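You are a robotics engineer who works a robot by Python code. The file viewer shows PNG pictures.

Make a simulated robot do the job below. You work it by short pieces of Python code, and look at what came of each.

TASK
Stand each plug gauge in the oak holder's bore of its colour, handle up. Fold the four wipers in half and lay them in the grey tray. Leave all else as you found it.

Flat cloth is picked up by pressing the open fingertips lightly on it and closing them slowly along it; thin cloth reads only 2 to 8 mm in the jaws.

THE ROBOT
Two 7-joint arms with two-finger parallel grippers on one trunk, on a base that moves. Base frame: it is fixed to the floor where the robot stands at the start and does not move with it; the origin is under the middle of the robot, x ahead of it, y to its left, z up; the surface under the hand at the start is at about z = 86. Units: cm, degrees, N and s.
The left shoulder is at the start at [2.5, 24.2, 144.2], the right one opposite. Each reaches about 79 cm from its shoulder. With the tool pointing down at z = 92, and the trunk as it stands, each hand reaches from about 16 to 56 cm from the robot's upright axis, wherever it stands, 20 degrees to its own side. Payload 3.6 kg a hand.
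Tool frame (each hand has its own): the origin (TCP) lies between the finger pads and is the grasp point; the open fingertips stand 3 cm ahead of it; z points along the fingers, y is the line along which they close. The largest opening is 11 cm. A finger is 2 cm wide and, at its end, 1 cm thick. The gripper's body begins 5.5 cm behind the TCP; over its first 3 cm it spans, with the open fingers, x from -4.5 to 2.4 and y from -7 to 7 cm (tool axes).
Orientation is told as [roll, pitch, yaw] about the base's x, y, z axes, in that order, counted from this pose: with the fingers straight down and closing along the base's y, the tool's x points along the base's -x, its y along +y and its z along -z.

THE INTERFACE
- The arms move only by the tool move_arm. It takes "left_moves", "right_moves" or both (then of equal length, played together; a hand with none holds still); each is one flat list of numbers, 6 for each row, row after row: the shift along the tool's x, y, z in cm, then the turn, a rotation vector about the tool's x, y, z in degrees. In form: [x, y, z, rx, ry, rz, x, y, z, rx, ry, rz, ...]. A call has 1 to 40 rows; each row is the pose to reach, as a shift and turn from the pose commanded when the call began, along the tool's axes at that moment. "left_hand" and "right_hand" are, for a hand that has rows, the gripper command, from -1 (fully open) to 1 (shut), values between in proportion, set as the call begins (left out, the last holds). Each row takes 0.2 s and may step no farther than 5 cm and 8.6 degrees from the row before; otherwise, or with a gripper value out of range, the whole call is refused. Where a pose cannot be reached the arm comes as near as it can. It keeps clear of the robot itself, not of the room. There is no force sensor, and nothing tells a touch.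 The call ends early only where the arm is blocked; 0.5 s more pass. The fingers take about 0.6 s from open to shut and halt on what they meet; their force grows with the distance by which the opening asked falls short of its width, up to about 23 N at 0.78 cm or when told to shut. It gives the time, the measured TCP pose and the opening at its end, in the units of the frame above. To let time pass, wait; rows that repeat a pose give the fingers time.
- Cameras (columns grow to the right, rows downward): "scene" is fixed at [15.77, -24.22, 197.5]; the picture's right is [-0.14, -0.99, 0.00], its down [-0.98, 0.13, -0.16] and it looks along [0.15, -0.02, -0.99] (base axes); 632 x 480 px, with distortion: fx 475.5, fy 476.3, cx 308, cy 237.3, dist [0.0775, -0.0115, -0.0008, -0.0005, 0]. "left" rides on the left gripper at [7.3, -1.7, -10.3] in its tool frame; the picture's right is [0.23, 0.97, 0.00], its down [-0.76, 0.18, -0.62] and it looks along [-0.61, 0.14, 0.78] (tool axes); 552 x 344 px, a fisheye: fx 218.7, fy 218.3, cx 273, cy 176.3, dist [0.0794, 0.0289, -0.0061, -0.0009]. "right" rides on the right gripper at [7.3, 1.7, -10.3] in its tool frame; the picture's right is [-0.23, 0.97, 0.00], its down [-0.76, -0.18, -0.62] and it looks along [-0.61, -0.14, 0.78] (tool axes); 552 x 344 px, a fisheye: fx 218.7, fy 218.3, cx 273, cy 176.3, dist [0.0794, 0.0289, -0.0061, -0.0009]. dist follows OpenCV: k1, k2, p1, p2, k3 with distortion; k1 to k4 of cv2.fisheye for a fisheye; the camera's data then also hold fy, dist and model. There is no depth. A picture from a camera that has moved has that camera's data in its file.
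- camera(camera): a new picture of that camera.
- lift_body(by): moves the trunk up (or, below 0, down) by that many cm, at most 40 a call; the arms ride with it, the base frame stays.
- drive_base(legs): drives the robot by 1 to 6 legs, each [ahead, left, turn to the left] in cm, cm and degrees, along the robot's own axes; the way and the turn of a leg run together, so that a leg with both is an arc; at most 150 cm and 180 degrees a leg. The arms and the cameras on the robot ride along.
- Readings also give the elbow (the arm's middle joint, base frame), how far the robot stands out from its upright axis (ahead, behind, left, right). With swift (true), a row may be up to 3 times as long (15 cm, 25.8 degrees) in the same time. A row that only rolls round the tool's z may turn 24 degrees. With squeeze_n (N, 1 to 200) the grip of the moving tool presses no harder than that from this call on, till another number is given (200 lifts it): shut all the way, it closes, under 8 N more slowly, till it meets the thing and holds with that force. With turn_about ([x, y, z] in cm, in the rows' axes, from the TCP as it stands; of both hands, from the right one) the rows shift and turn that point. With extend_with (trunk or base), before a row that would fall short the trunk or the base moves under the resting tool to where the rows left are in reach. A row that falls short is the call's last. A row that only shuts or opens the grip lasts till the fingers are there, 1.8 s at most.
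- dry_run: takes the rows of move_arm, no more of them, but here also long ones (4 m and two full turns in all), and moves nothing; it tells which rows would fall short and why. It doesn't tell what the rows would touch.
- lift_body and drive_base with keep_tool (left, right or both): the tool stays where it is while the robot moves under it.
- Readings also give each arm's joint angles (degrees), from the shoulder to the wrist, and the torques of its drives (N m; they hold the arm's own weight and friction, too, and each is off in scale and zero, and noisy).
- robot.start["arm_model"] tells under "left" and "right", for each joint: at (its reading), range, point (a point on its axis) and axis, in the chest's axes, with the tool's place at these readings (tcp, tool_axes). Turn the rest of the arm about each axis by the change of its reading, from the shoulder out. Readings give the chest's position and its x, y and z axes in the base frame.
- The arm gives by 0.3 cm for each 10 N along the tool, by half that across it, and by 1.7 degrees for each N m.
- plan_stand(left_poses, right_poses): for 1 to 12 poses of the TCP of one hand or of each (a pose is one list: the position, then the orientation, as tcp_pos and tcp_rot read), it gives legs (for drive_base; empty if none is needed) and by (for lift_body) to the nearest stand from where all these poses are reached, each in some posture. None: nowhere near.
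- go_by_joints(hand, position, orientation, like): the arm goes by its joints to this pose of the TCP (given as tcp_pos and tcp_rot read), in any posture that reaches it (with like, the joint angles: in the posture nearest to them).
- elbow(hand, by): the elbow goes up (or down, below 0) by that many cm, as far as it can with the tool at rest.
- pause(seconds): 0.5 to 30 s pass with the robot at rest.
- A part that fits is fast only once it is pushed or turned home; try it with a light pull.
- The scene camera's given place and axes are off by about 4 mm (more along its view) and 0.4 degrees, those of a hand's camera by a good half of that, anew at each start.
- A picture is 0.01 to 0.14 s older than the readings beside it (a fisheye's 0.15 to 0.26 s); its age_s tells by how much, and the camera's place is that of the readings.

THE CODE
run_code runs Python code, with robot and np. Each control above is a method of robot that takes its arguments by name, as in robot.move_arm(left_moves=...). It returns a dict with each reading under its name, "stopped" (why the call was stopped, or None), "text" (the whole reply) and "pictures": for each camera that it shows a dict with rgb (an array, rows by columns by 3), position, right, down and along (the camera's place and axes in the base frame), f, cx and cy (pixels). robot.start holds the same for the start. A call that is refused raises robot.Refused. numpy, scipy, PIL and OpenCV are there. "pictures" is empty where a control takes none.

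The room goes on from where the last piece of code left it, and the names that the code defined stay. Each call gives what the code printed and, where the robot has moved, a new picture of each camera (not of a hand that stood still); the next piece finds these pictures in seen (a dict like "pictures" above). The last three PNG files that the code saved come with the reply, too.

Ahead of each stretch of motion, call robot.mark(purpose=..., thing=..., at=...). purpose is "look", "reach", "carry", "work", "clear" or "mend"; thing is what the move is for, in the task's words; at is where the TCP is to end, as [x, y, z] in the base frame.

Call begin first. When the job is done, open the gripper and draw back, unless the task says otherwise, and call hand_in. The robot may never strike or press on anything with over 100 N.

Request:
begin()

```text
The code runs in /workdir/runs/start0.
clock: 0.0
left_tcp_pos: [34.99, -0.18, 113.42]
left_tcp_rot: [-0.2, -0.2, 0.0]
left_opening: 10.99
left_joint angles: [64.4, 13.2, -83.0, 102.5, 104.4, -117.6, 125.9]
left_joint torques: [15.05, -2.02, 6.22, 2.69, 0.02, 0.0, -0.06]
left_elbow: [30.49, 28.5, 130.79]
right_tcp_pos: [32.41, -34.89, 104.89]
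right_tcp_rot: [0.0, -0.2, 0.0]
right_opening: 10.99
right_joint angles: [3.3, 3.0, 18.3, 114.0, 111.4, 160.4, 91.7]
right_joint torques: [6.53, 3.38, -0.06, 5.62, -0.07, 0.09, 0.01]
right_elbow: [6.61, -26.71, 113.29]
trunk travel left (down, up): [-55.6, 20.7]
robot x, y, heading: [-0.13, -0.14, 0.3]
stands out: [41.0, 27.0, 34.0, 42.0]
chest position: [0.54, -0.01, 144.22]
chest axes: [[0.9999, 0.0, -0.014], [0.0, 1.0, 0.0001], [0.014, -0.0001, 0.9999]]
at 0 s; pictures: scene, right, left
```

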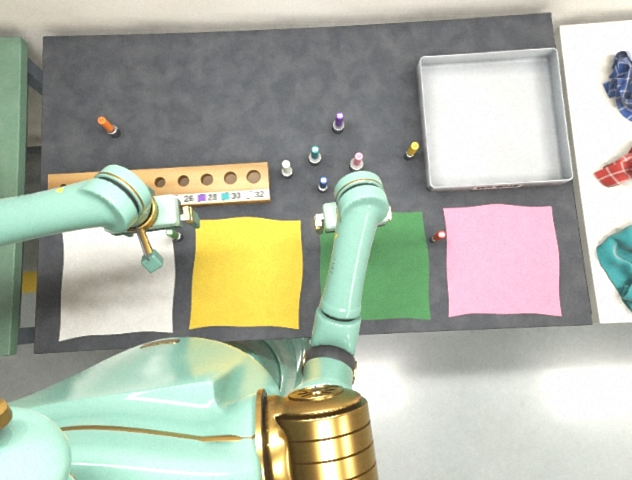

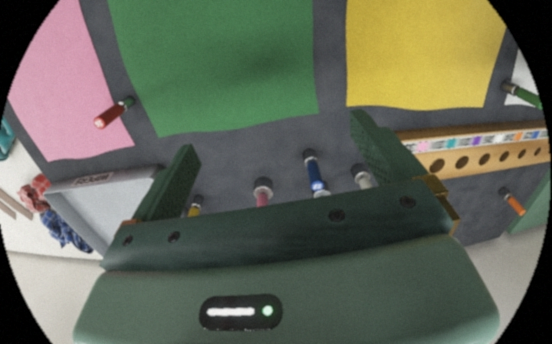

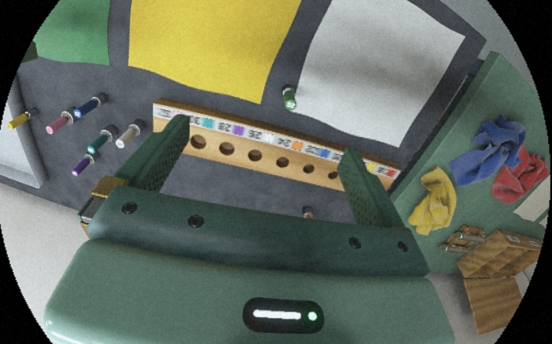

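```python
import cv2, os, json
from PIL import Image
print(robot.start.keys())
for k,v in robot.start['pictures'].items():
    print(k,{a:(b if a!='rgb' else b.shape) for a,b in v.items()})
print(robot.start['arm_model'])
print(os.listdir('.'))
def save(img,name,s=1,box=None):
    if box: img=img[box[1]:box[3],box[0]:box[2]]
    img=cv2.resize(img,None,fx=s,fy=s,interpolation=cv2.INTER_CUBIC)
    Image.fromarray(img).save(name)
P0=robot.start['pictures']
save(P0['scene']['rgb'],'a.png',4,(30,90,330,350))
save(P0['scene']['rgb'],'b.png',4,(270,30,600,340))
save(P0['left']['rgb'],'c.png',3)
```

```text
dict_keys(['stopped', 'text', 'clock', 'left_tcp_pos', 'left_tcp_rot', 'left_opening', 'left_joint angles', 'left_joint torques', 'left_elbow', 'right_tcp_pos', 'right_tcp_rot', 'right_opening', 'right_joint angles', 'right_joint torques', 'right_elbow', 'trunk travel left (down, up)', 'robot x, y, heading', 'stands out', 'chest position', 'chest axes', 'pictures', 'arm_model'])
scene {'position': array([ 15.77, -24.22, 197.5 ]), 'right': array([-0.1358, -0.9907,  0.    ]), 'down': array([-0.9785,  0.1341, -0.1564]), 'along': array([ 0.155 , -0.0212, -0.9877]), 'f': 475.5, 'cx': 308.0, 'cy': 237.3, 'fy': 476.3, 'dist': array([ 0.0775, -0.0115, -0.0008, -0.0005,  0.    ]), 'model': 'radial', 'age_s': 0.015, 'rgb': (480, 632, 3)}
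right {'position': array([ 25.07, -33.17, 115.11]), 'right': array([2.295e-01, 9.733e-01, 8.000e-04]), 'down': array([ 0.7581, -0.1792,  0.6271]), 'along': array([ 0.6104, -0.1433, -0.779 ]), 'f': 218.7, 'cx': 273.0, 'cy': 176.3, 'fy': 218.3, 'dist': array([ 0.0794,  0.0289, -0.0061, -0.0009]), 'model': 'fisheye', 'age_s': 0.211, 'rgb': (344, 552, 3)}
left {'position': array([ 27.64,  -1.94, 123.75]), 'right': array([-0.2241,  0.9746, -0.0057]), 'down': array([0.7595, 0.1783, 0.6256]), 'along': array([ 0.6107,  0.1359, -0.7801]), 'f': 218.7, 'cx': 273.0, 'cy': 176.3, 'fy': 218.3, 'dist': array([ 0.0794,  0.0289, -0.0061, -0.0009]), 'model': 'fisheye', 'age_s': 0.179, 'rgb': (344, 552, 3)}
{'left': {'at': [64.42, 13.17, -83.02, 102.5, 104.36, -117.59, 125.94], 'range': [[-66.0, 170.0], [-23.0, 147.0], [-147.0, 147.0], [2.0, 144.0], [-164.0, 164.0], [-164.0, 164.0], [-172.0, 172.0]], 'point': [[1.95, 17.38, 0.02], [1.95, 24.18, 0.02], [10.17, 26.32, -3.91], [30.11, 28.47, -13.05], [33.32, 19.36, -13.29], [34.5, -0.08, -11.28], [34.6, -0.11, -16.78]], 'axis': [[0.0, -1.0, 0.0001], [0.4315, 0.0001, 0.9021], [-0.8784, -0.2278, 0.4202], [-0.4033, -0.1183, -0.9074], [-0.0603, 0.9929, -0.1027], [-0.7095, 0.5109, 0.4855], [-0.0176, 0.0045, 0.9998]], 'slides': [False, False, False, False, False, False, False], 'tcp': [34.84, -0.17, -30.28], 'tool_axes': [[-0.9998, 0.0006, -0.0176], [0.0006, 1.0, -0.0045], [0.0176, -0.0045, -0.9998]]}, 'right': {'at': [3.31, 3.01, 18.34, 114.05, 111.44, 160.42, 91.66], 'range': [[-66.0, 170.0], [-23.0, 147.0], [-147.0, 147.0], [2.0, 144.0], [-164.0, 164.0], [-164.0, 164.0], [-172.0, 172.0]], 'point': [[1.95, -17.35, 0.03], [1.95, -24.16, 0.03], [2.49, -24.65, -9.3], [6.52, -26.72, -30.87], [15.55, -29.68, -29.09], [32.02, -34.87, -19.85], [32.12, -34.87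, -25.35]], 'axis': [[0.0, -1.0, 0.0001], [-0.9983, 0.0, -0.058], [0.058, -0.0526, -0.9969], [-0.317, -0.9479, 0.0316], [0.8409, -0.2655, 0.4716], [0.8745, 0.0254, -0.4844], [0.0182, 0.0, -0.9998]], 'slides': [False, False, False, False, False, False, False], 'tcp': [32.36, -34.87, -38.85], 'tool_axes': [[-0.9998, -0.0003, -0.0182], [-0.0003, 1.0, 0.0], [0.0182, 0.0, -0.9998]]}}
['now.json', '.link', '.new', '.mark', '.shown', 'printed.txt', 'pics']
at 0 s; pictures: a.png, b.png, c.png
```

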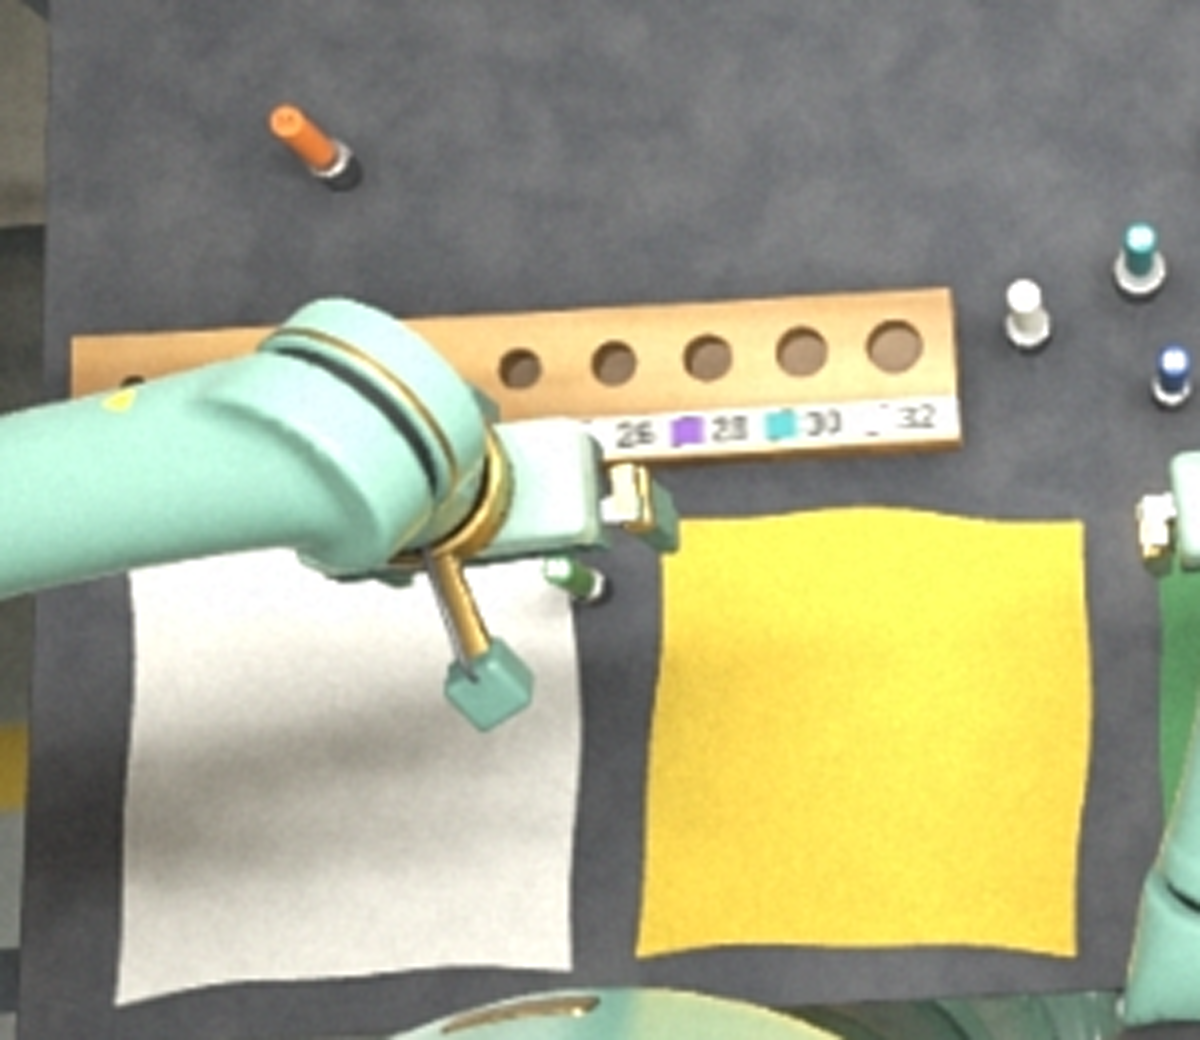

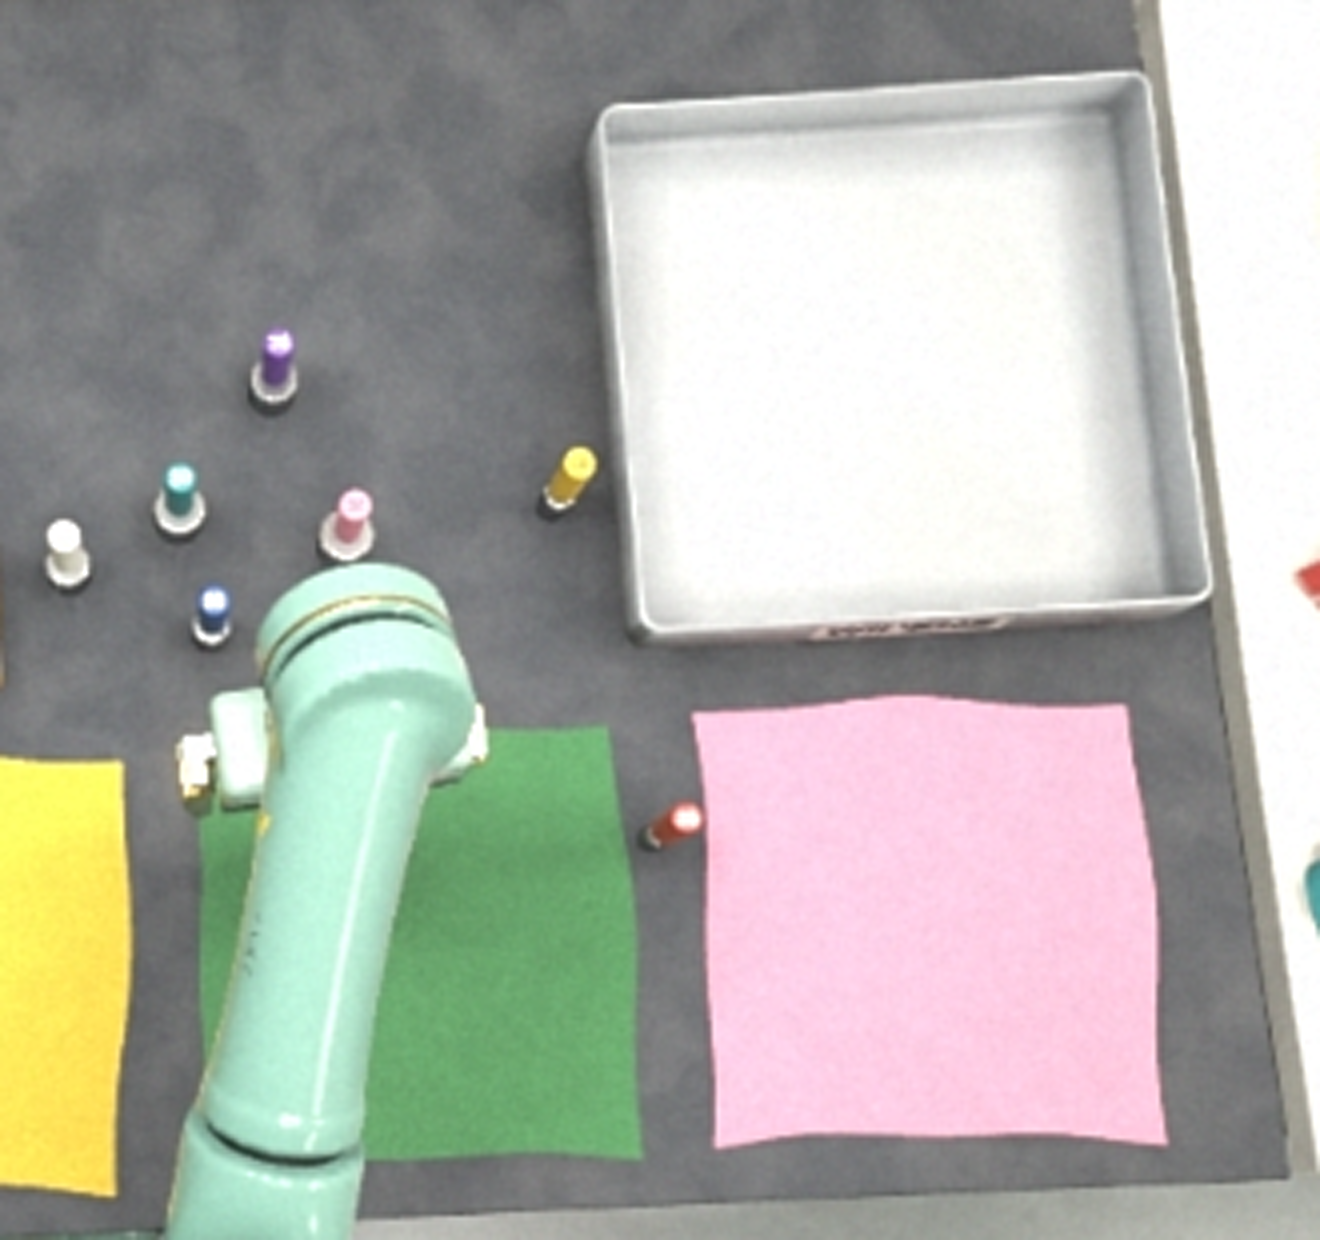

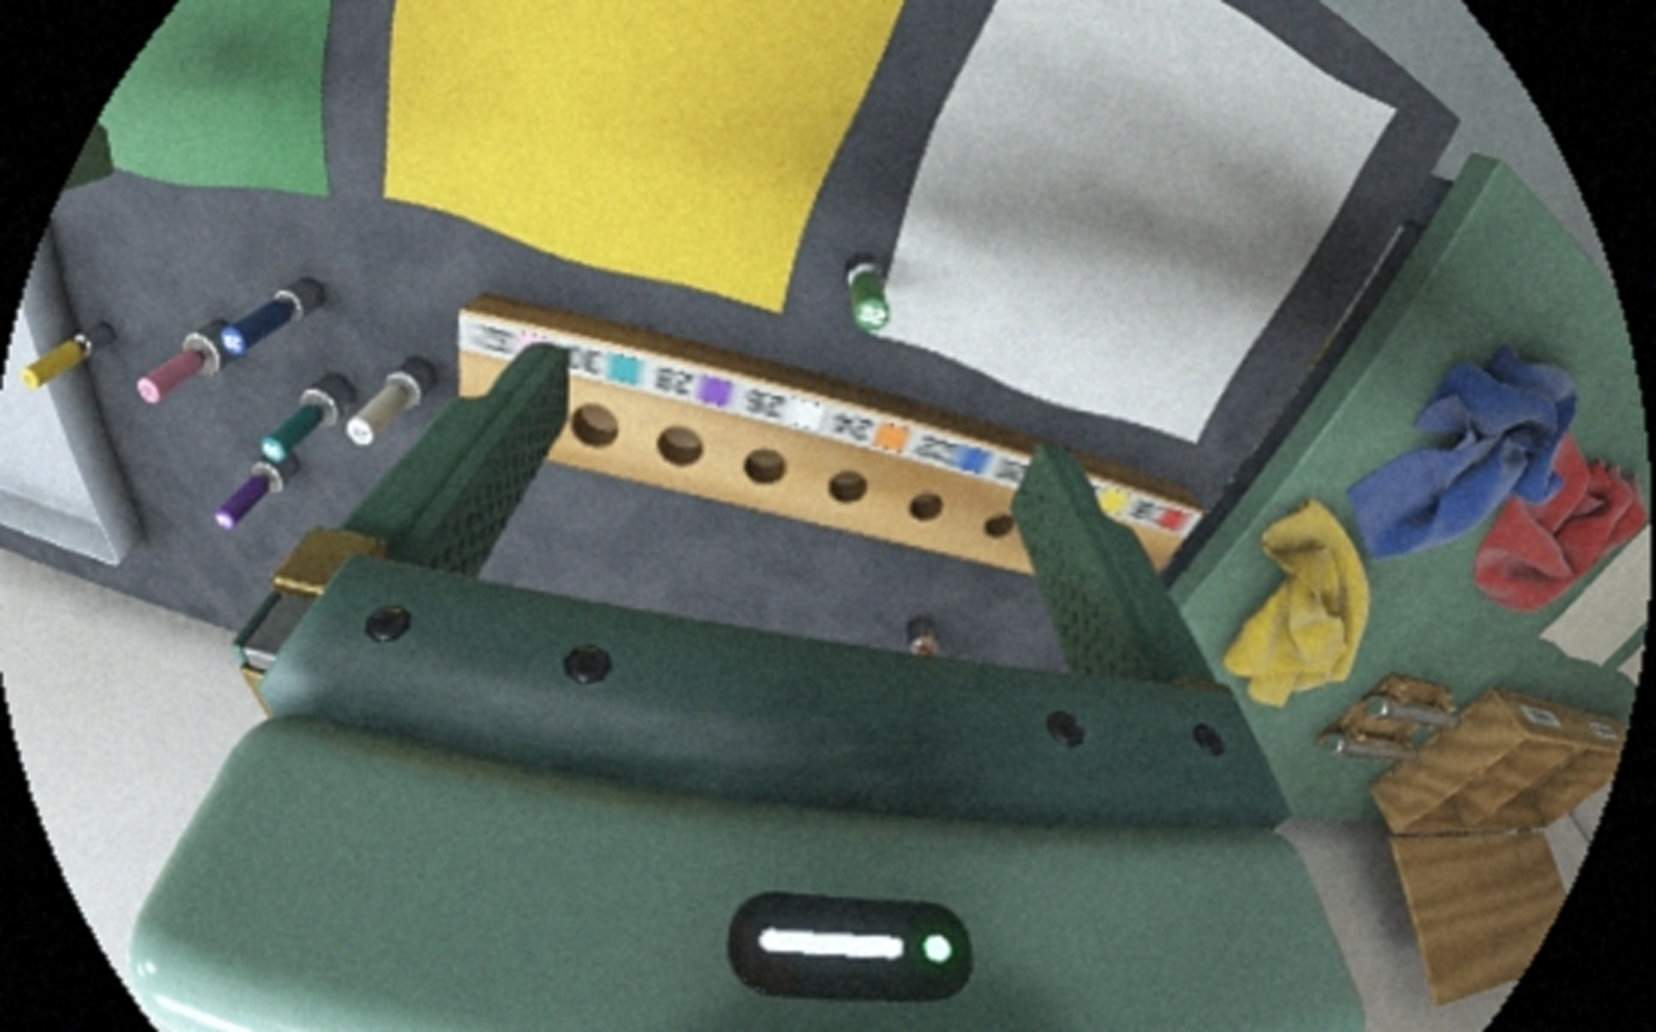

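```python
from scipy.spatial.transform import Rotation as Rot
from scipy.optimize import least_squares
def grab(cam,n=6):
    ps=[robot.camera(camera=cam)['pictures'][cam] for i in range(n)]
    p=dict(ps[-1]); p['f32']=np.mean([q['rgb'].astype(np.float32) for q in ps],0); p['rgb']=np.clip(p['f32']+.5,0,255).astype(np.uint8)
    return p
def Kmat(p): return np.array([[p['f'],0,p['cx']],[0,p['fy'],p['cy']],[0,0,1.]])
def Rc(p):
    M=np.array([p['right'],p['down'],p['along']]).T
    u,s,vt=np.linalg.svd(M); return u@vt
def ray(p,uv):
    uv=np.array(uv,float).reshape(-1,1,2)
    if p['model']=='fisheye':
        x=(uv[:,0,0]-p['cx'])/p['f']; y=(uv[:,0,1]-p['cy'])/p['fy']
        td=np.hypot(x,y); t=td.copy(); k=p['dist']
        for i in range(20):
            f=t*(1+k[0]*t**2+k[1]*t**4+k[2]*t**6+k[3]*t**8)-td
            t-=f/(1+3*k[0]*t**2+5*k[1]*t**4+7*k[2]*t**6+9*k[3]*t**8)
        s=np.sin(t)/np.maximum(td,1e-9)
        d=np.c_[x*s,y*s,np.cos(t)]
    else:
        n=cv2.undistortPoints(uv,Kmat(p),np.array(p['dist'])).reshape(-1,2)
        d=np.c_[n,np.ones(len(n))]; d/=np.linalg.norm(d,axis=1)[:,None]
    return d@Rc(p).T
def proj(p,X):
    X=np.array(X,float).reshape(-1,3); c=(X-p['position'])@Rc(p)
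    if p['model']=='fisheye':
        r=np.hypot(c[:,0],c[:,1]); t=np.arctan2(r,c[:,2]); k=p['dist']
        td=t*(1+k[0]*t**2+k[1]*t**4+k[2]*t**6+k[3]*t**8); s=td/np.maximum(r,1e-9)
        return np.c_[p['cx']+p['f']*c[:,0]*s,p['cy']+p['fy']*c[:,1]*s]
    x=c[:,0]/c[:,2]; y=c[:,1]/c[:,2]; k1,k2,p1,p2,k3=p['dist']; r2=x*x+y*y
    g=1+k1*r2+k2*r2**2+k3*r2**3
    xd=x*g+2*p1*x*y+p2*(r2+2*x*x); yd=y*g+p1*(r2+2*y*y)+2*p2*x*y
    return np.c_[p['cx']+p['f']*xd,p['cy']+p['fy']*yd]
def onz(p,uv,z):
    d=ray(p,uv); t=(z-p['position'][2])/d[:,2]; r=p['position']+d*t[:,None]
    return r[0] if len(r)==1 else r
def tri(obs):
    A=np.zeros((3,3)); b=np.zeros(3)
    for p,uv in obs:
        d=ray(p,uv)[0]; M=np.eye(3)-np.outer(d,d); w=1/np.linalg.norm(p['position']-np.array([40,-20,90]))**0*1
        A+=M*w; b+=w*M@p['position']
    X=np.linalg.solve(A,b)
    return X,[np.round(proj(p,X)[0]-uv,1) for p,uv in obs]
def ortho(p,z,x0,x1,y0,y1,s=10):
    # picture: up = +x, right = -y
    xs=x1-(np.arange(int((x1-x0)*s))+.5)/s; ys=y1-(np.arange(int((y1-y0)*s))+.5)/s
    XX,YY=np.meshgrid(xs,ys,indexing='ij')
    uv=proj(p,np.c_[XX.ravel(),YY.ravel(),np.full(XX.size,z)]).astype(np.float32)
    return cv2.remap(p['rgb'],uv[:,0].reshape(XX.shape),uv[:,1].reshape(XX.shape),cv2.INTER_CUBIC)
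def gridimg(img,x0,x1,y0,y1,s,step=5):
    img=np.ascontiguousarray(img).copy(); o=img.copy()
    for x in np.arange(np.ceil(x0/step)*step,x1,step):
        r=int((x1-x)*s); cv2.line(o,(0,r),(img.shape[1],r),(0,255,255),1); cv2.putText(img,'%g'%x,(2,r-2),0,.45,(255,0,0),1); cv2.putText(o,'%g'%x,(2,r-2),0,.45,(255,0,0),1)
    for y in np.arange(np.ceil(y0/step)*step,y1,step):
        c=int((y1-y)*s); cv2.line(o,(c,0),(c,img.shape[0]),(0,255,255),1); cv2.putText(img,'%g'%y,(c+2,12),0,.45,(255,0,0),1); cv2.putText(o,'%g'%y,(c+2,12),0,.45,(255,0,0),1)
    return cv2.addWeighted(img,.7,o,.3,0)
def zoom(p,box,s,name=None,pts=None):
    x0,y0,x1,y1=box
    img=cv2.resize(p['rgb'][y0:y1,x0:x1],None,fx=s,fy=s,interpolation=cv2.INTER_CUBIC).copy()
    st=10 if s>=5 else 20
    for u in range(int(np.ceil(x0/st)*st),x1,st):
        c=int((u-x0+.5)*s); cv2.line(img,(c,0),(c,8),(255,0,0),1); cv2.putText(img,str(u),(c-12,20),0,.4,(255,0,0),1)
    for v in range(int(np.ceil(y0/st)*st),y1,st):
        r=int((v-y0+.5)*s); cv2.line(img,(0,r),(8,r),(255,0,0),1); cv2.putText(img,str(v),(10,r+4),0,.4,(255,0,0),1)
    if pts is not None:
        for u,v in pts: cv2.circle(img,(int(round((u-x0+.5)*s)),int(round((v-y0+.5)*s))),1,(255,0,255),-1)
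    if name: Image.fromarray(img).save(name)
    return img
S0=grab('scene',10); L0=grab('left',10); R0=grab('right',10)
print(robot.camera(camera='scene')['text'])
Image.fromarray(gridimg(ortho(S0,86,0,90,-95,45,11),0,90,-95,45,11)).save('a.png')
zoom(L0,(0,60,280,230),6,'b.png'); zoom(R0,(0,0,552,260),3,'c.png')
```

```text
taken
at 0 s; pictures: a.png, b.png, c.png
```

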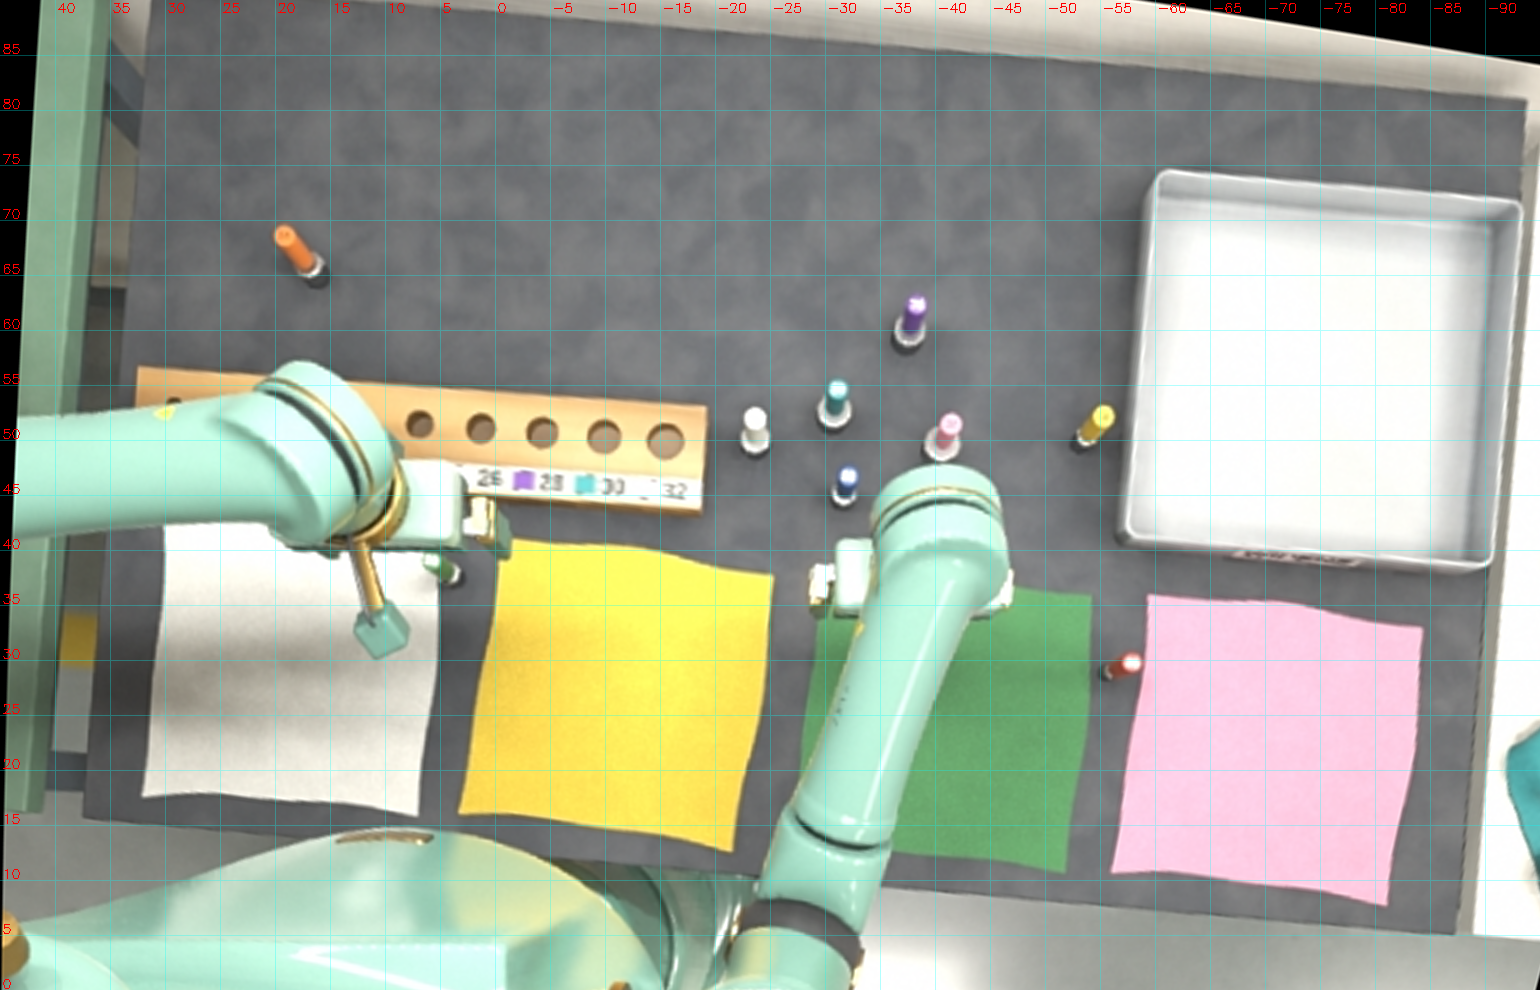

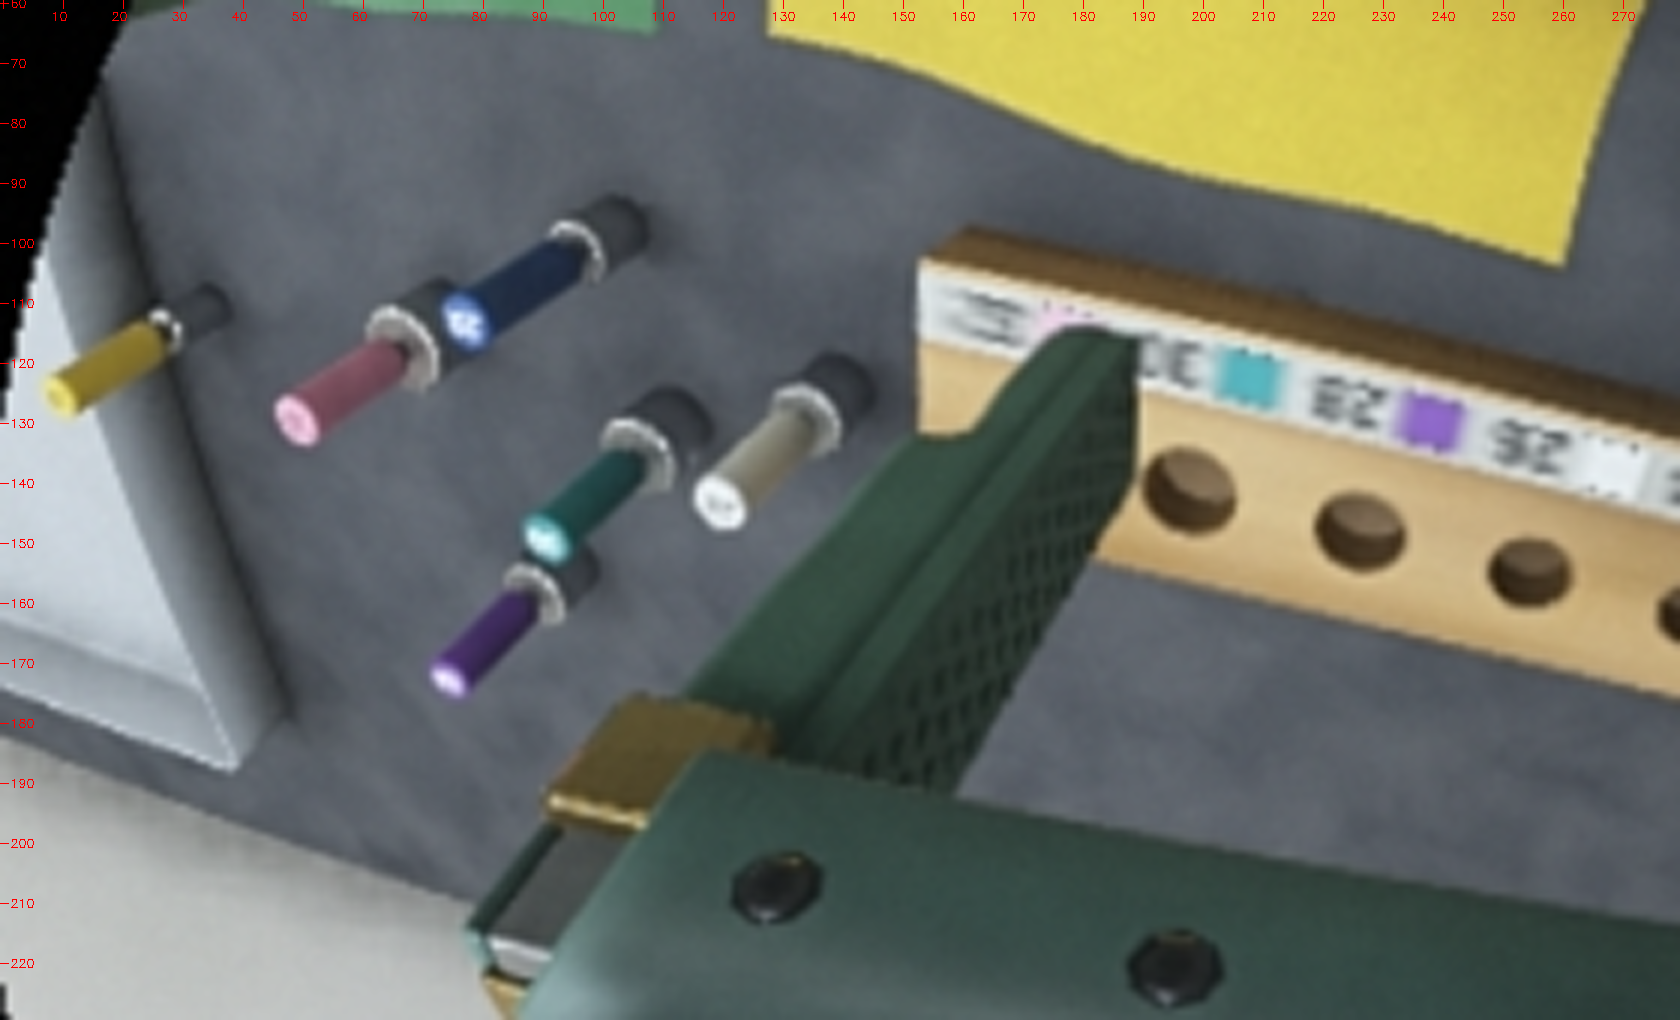

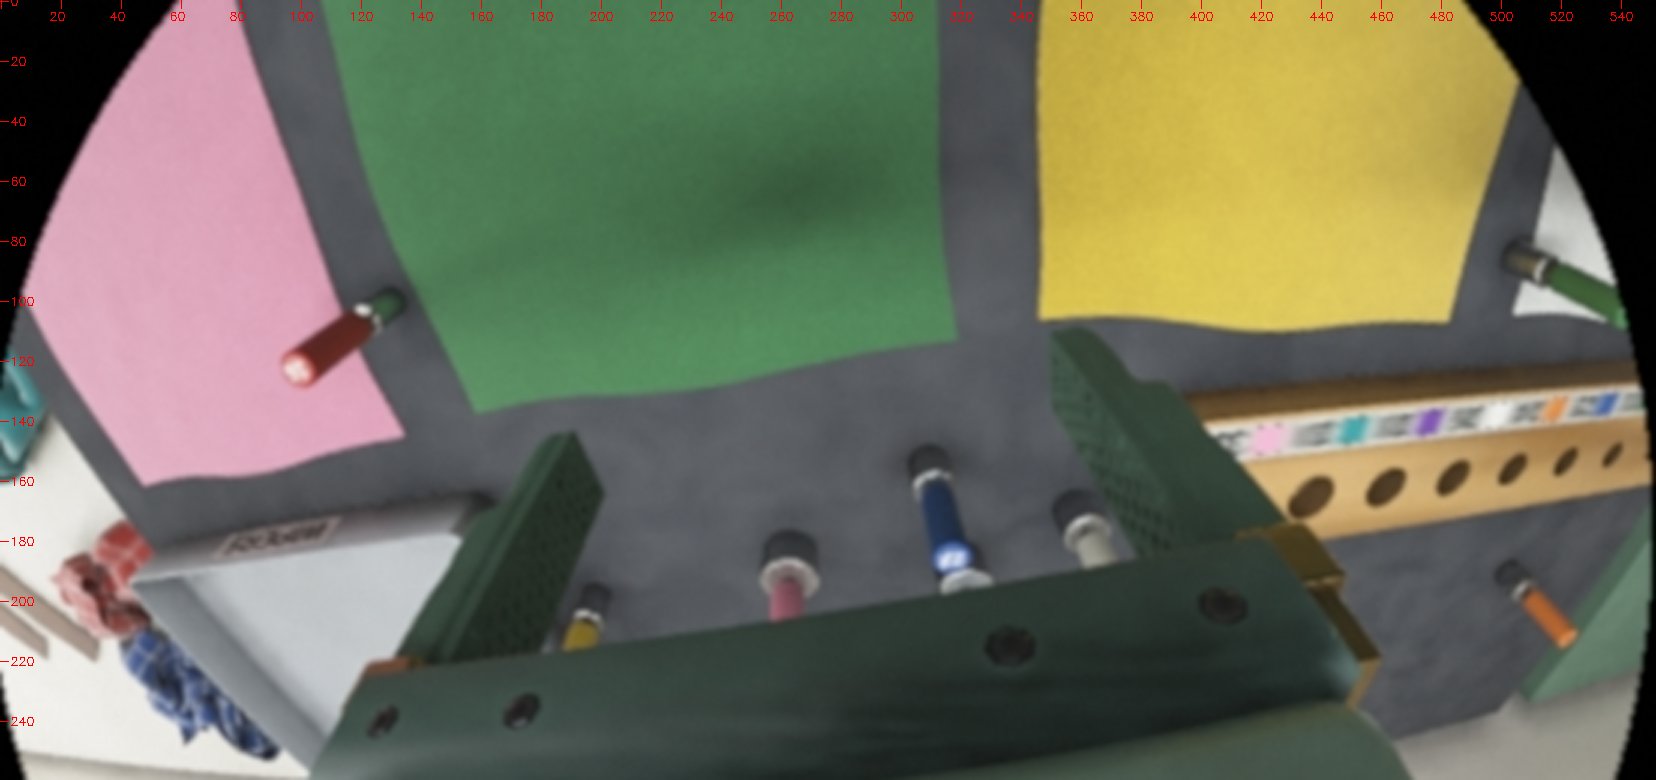

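```python
zoom(S0,(40,100,280,250),7,'a.png'); zoom(S0,(270,100,470,260),8,'b.png'); zoom(L0,(240,60,440,230),8,'c.png')
```

```text
at 0 s; pictures: a.png, b.png, c.png
```

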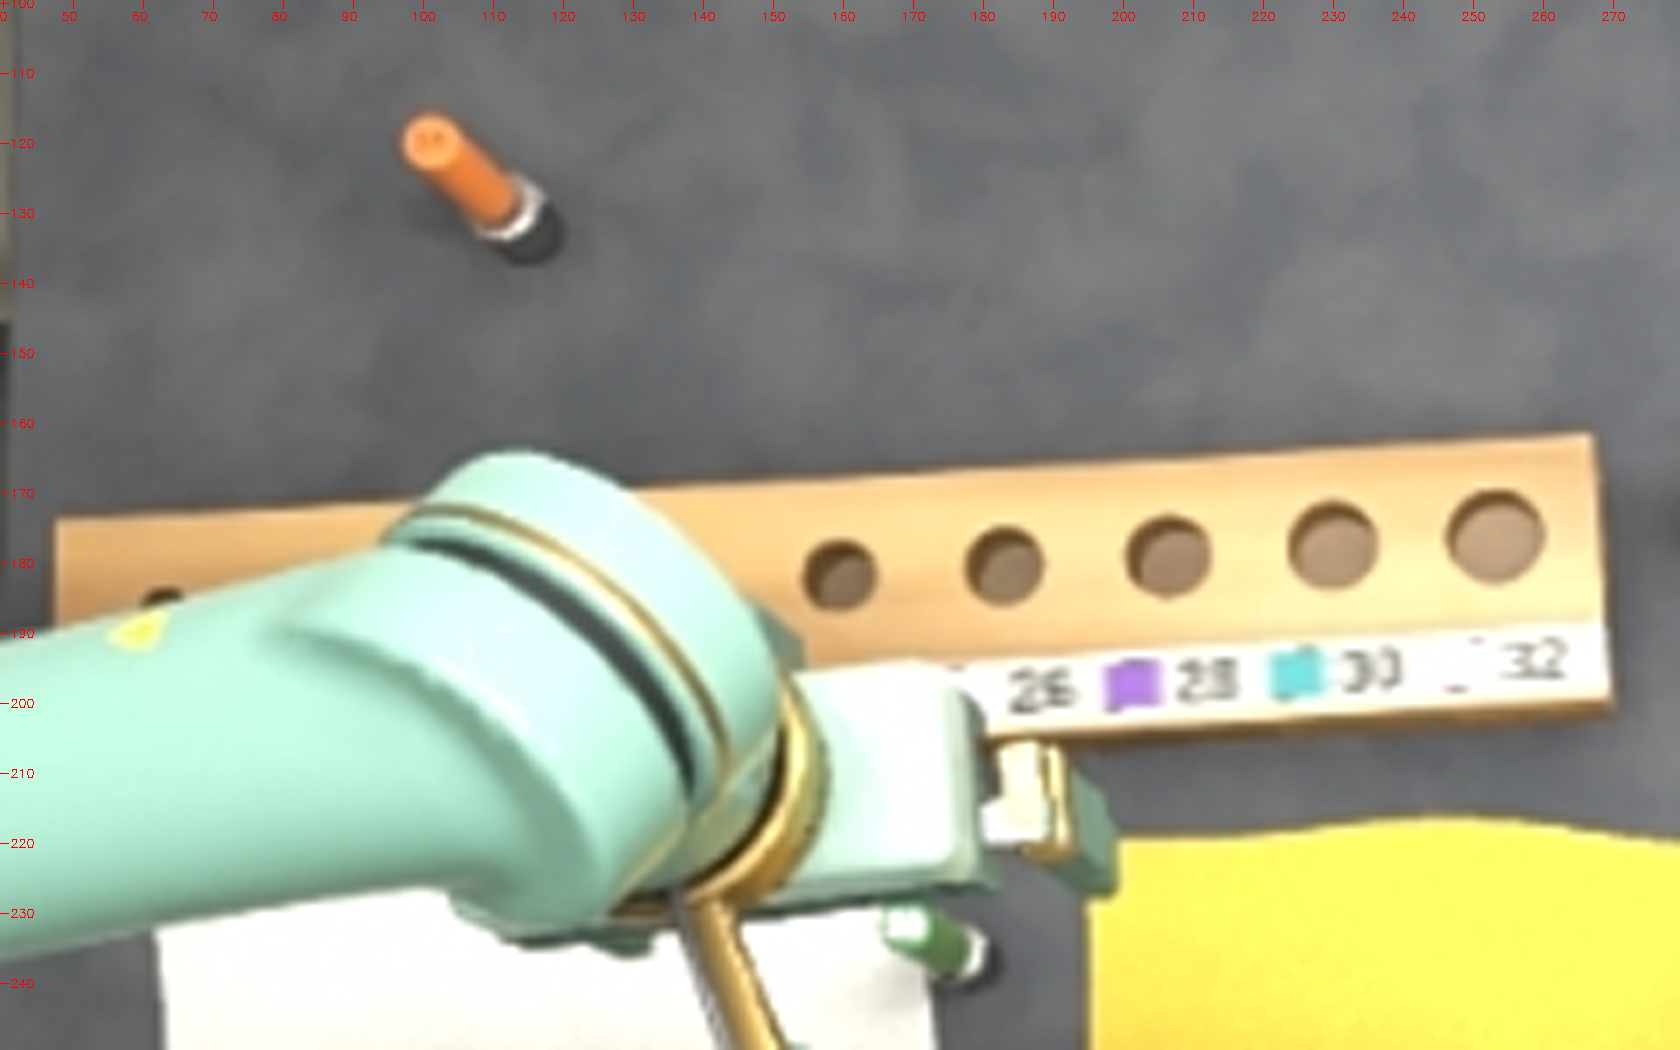

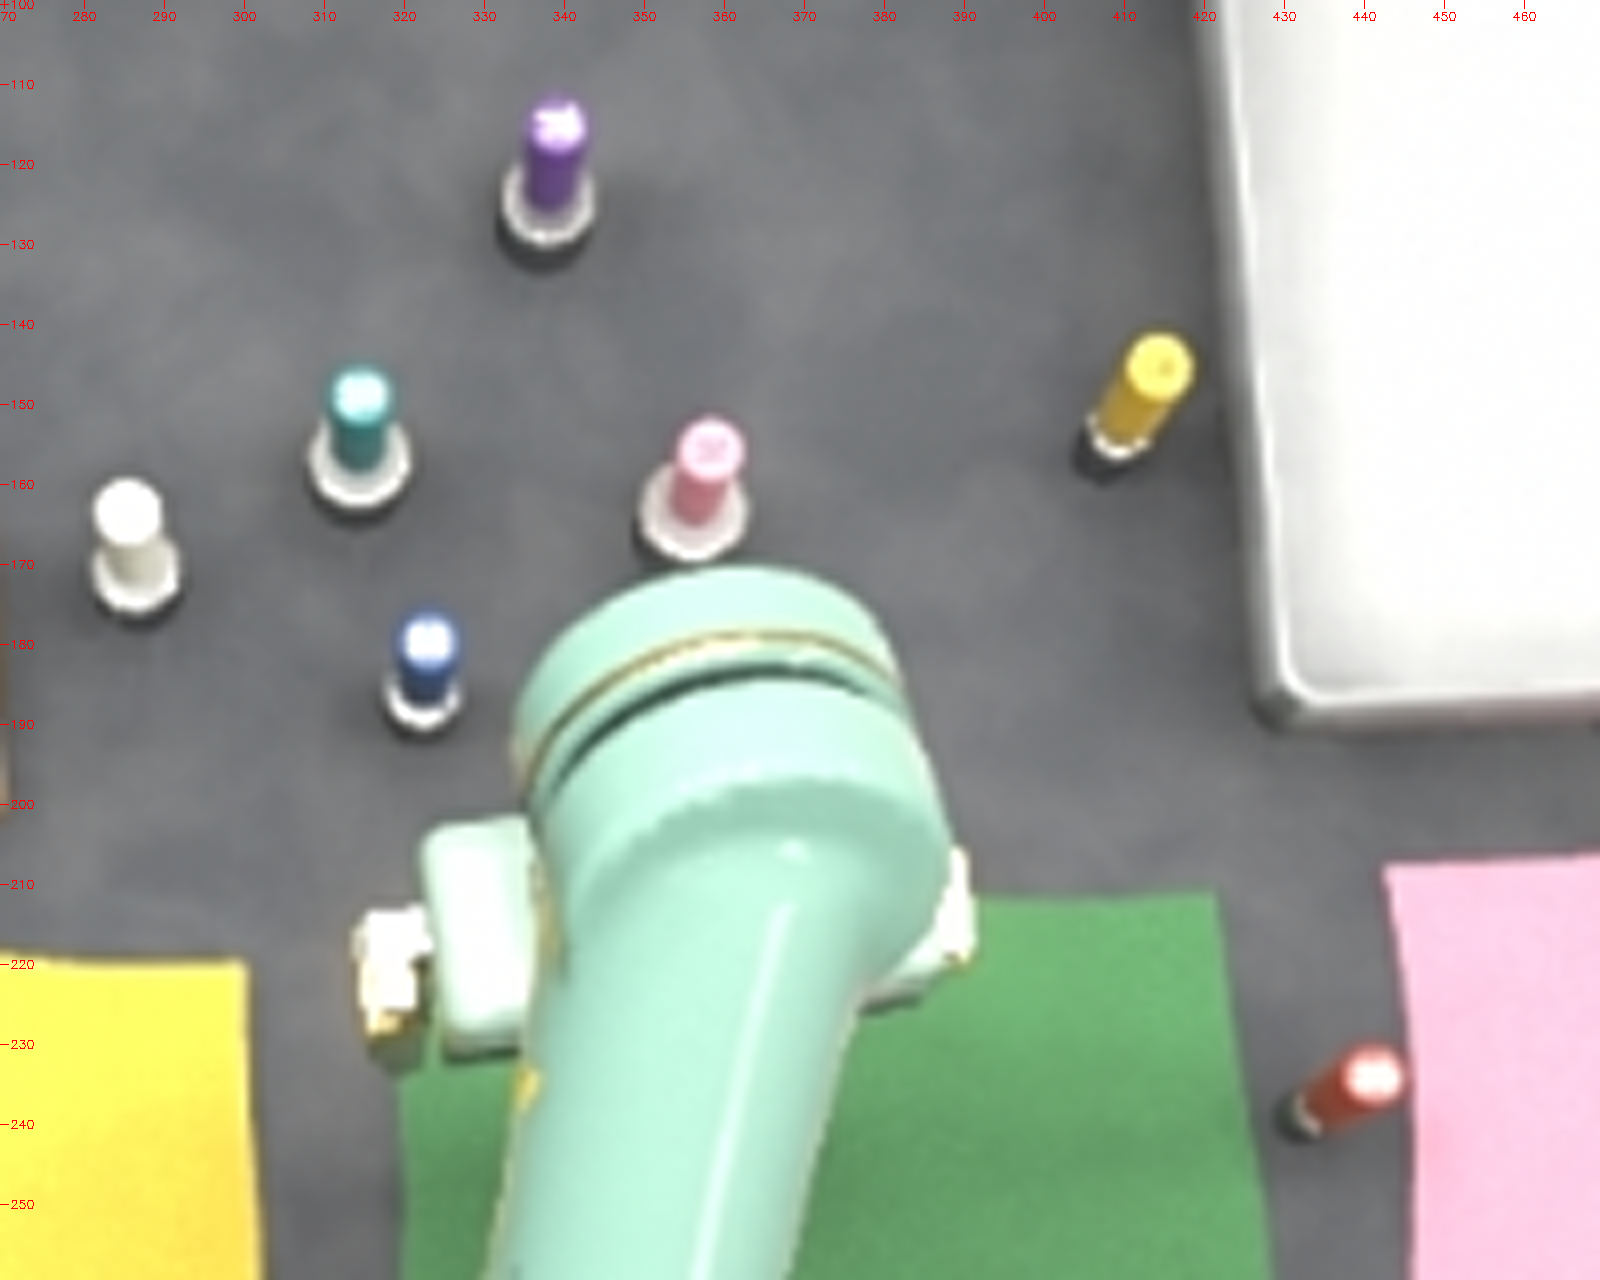

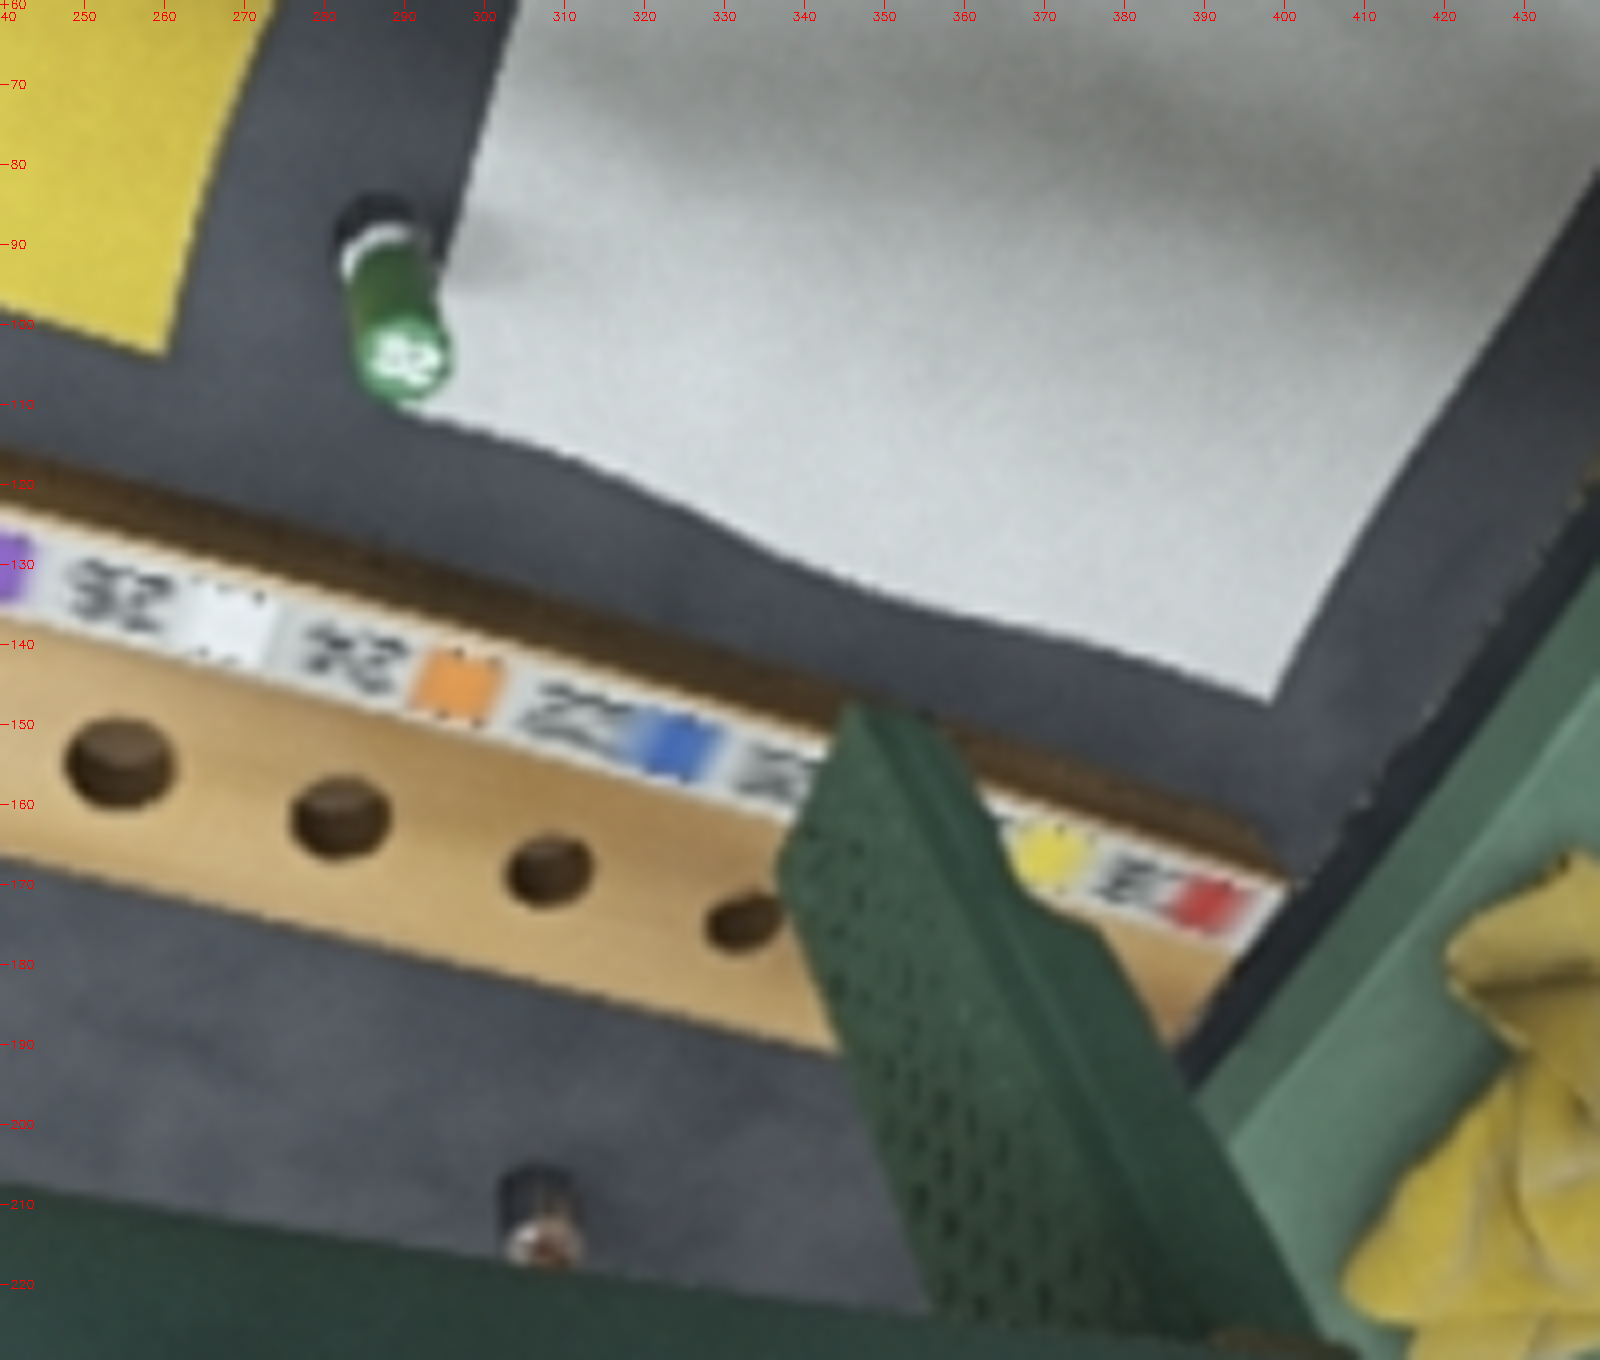

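```python
def Z(x0,y0,s,X,Y): return np.array([x0+X/s-.5,y0+Y/s-.5])
sa=lambda X,Y:(S0,Z(40,100,7,X,Y)); sb=lambda X,Y:(S0,Z(270,100,8,X,Y))
lb=lambda X,Y:(L0,Z(0,60,6,X,Y)); lc=lambda X,Y:(L0,Z(240,60,8,X,Y)); rr=lambda X,Y:(R0,Z(0,0,3,X,Y))
F={'t_orange':[sa(432,142),rr(1567,636)],'t_green':[sa(907,925),lc(403,358)],'t_purple':[sb(557,124),lb(450,679)],
't_teal':[sb(360,396),lb(546,540)],'t_white':[sb(128,512),lb(720,503)],'t_pink':[sb(711,449),lb(297,420)],
't_blue':[sb(428,641),lb(465,321),rr(952,557)],'t_yellow':[sb(1160,366),lb(61,396)],'t_red':[sb(1374,1075),rr(297,369)],
'b32':[sa(1495,536),rr(1311,496)],'b30':[sa(1332,545),lb(1189,491),rr(1386,487)],'b28':[sa(1168,556),lb(1360,532),rr(1453,478)],
'b26':[sa(1004,566),lb(1530,572),rr(1513,469)],'b24':[sa(840,576),lc(340,817),rr(1566,461)],'b22':[lc(548,871),rr(1612,454)],
'c_yfr':[sb(246,961),lb(767,37),rr(1039,320)],'c_yfl':[lb(1563,266),rr(1449,322)],'c_gfl':[lb(655,32),rr(957,340)],'c_gfr':[sb(1216,892),rr(476,412)],
'c_pfl':[sb(1384,866),rr(404,436)],'c_pfr':[(S0,Z(270,30,4,1128,705)),rr(144,486)],'h_nr':[sa(1611,697),lb(919,258)]}
for k,o in F.items():
    X,e=tri(o); print(k,np.round(X,2),e)
```

```text
t_orange [65.07 16.1  93.58] [array([ 0.2, -0.5]), array([ 0.3, -0.4])]
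t_green [36.19  2.06 98.91] [array([1. , 0.7]), array([1.1, 1.7])]
t_purple [ 58.43 -37.18  95.28] [array([0.1, 0.2]), array([0.1, 0.2])]
t_teal [ 51.34 -30.56  95.37] [array([0., 0.]), array([0., 0.])]
t_white [ 48.88 -23.73  95.35] [array([0.1, 0.2]), array([0.1, 0.2])]
t_pink [ 48.58 -40.05  95.19] [array([-0.1, -0.2]), array([-0.1, -0.2])]
t_blue [ 44.27 -31.76  94.65] [array([1.2, 0.1]), array([ 1.3, -1.6]), array([1.5, 2.7])]
t_yellow [ 49.29 -52.8   95.08] [array([-0.1, -0.4]), array([-0.1, -0.4])]
t_red [ 28.71 -55.48  94.11] [array([0.1, 0.3]), array([0.3, 0.4])]
b32 [ 46.31 -15.26  93.83] [array([-3.1,  5.6]), array([-5.9,  8.3])]
b30 [ 46.93 -10.22  93.52] [array([-2.3,  4.9]), array([ 0.1, -0.3]), array([-4.5,  7.2])]
b28 [47.35 -5.29 93.39] [array([-0.9,  4.5]), array([ 1., -0.]), array([-3.3,  6.4])]
b26 [47.78 -0.33 93.21] [array([0.3, 4.2]), array([1.9, 0.4]), array([-2.7,  5.7])]
b24 [48.25  4.69 92.99] [array([1.2, 3.9]), array([2.8, 0.7]), array([-2.4,  5.2])]
b22 [47.74  8.88 93.37] [array([ 1. , -2.6]), array([-0.2,  2.7])]
c_yfr [ 37.61 -25.63  87.13] [array([ 1.1, -0.5]), array([ 1. , -1.9]), array([1.6, 1.7])]
c_yfl [41.06 -1.35 86.78] [array([ 0.3, -0.8]), array([-0.1,  0.9])]
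c_gfl [ 37.87 -29.73  87.09] [array([ 0.4, -1.4]), array([0. , 1.9])]
c_gfr [ 35.72 -54.22  86.36] [array([0.2, 0.3]), array([0.4, 0.4])]
c_pfl [ 35.73 -59.18  86.62] [array([0.2, 0.5]), array([0.5, 0.5])]
c_pfr [ 32.81 -84.37  86.14] [array([0.1, 0.2]), array([0.2, 0.2])]
h_nr [ 42.46 -18.99  91.15] [array([-0.1, -0.2]), array([-0.1, -0.3])]
at 0 s; pictures: none, as the robot has not moved
```

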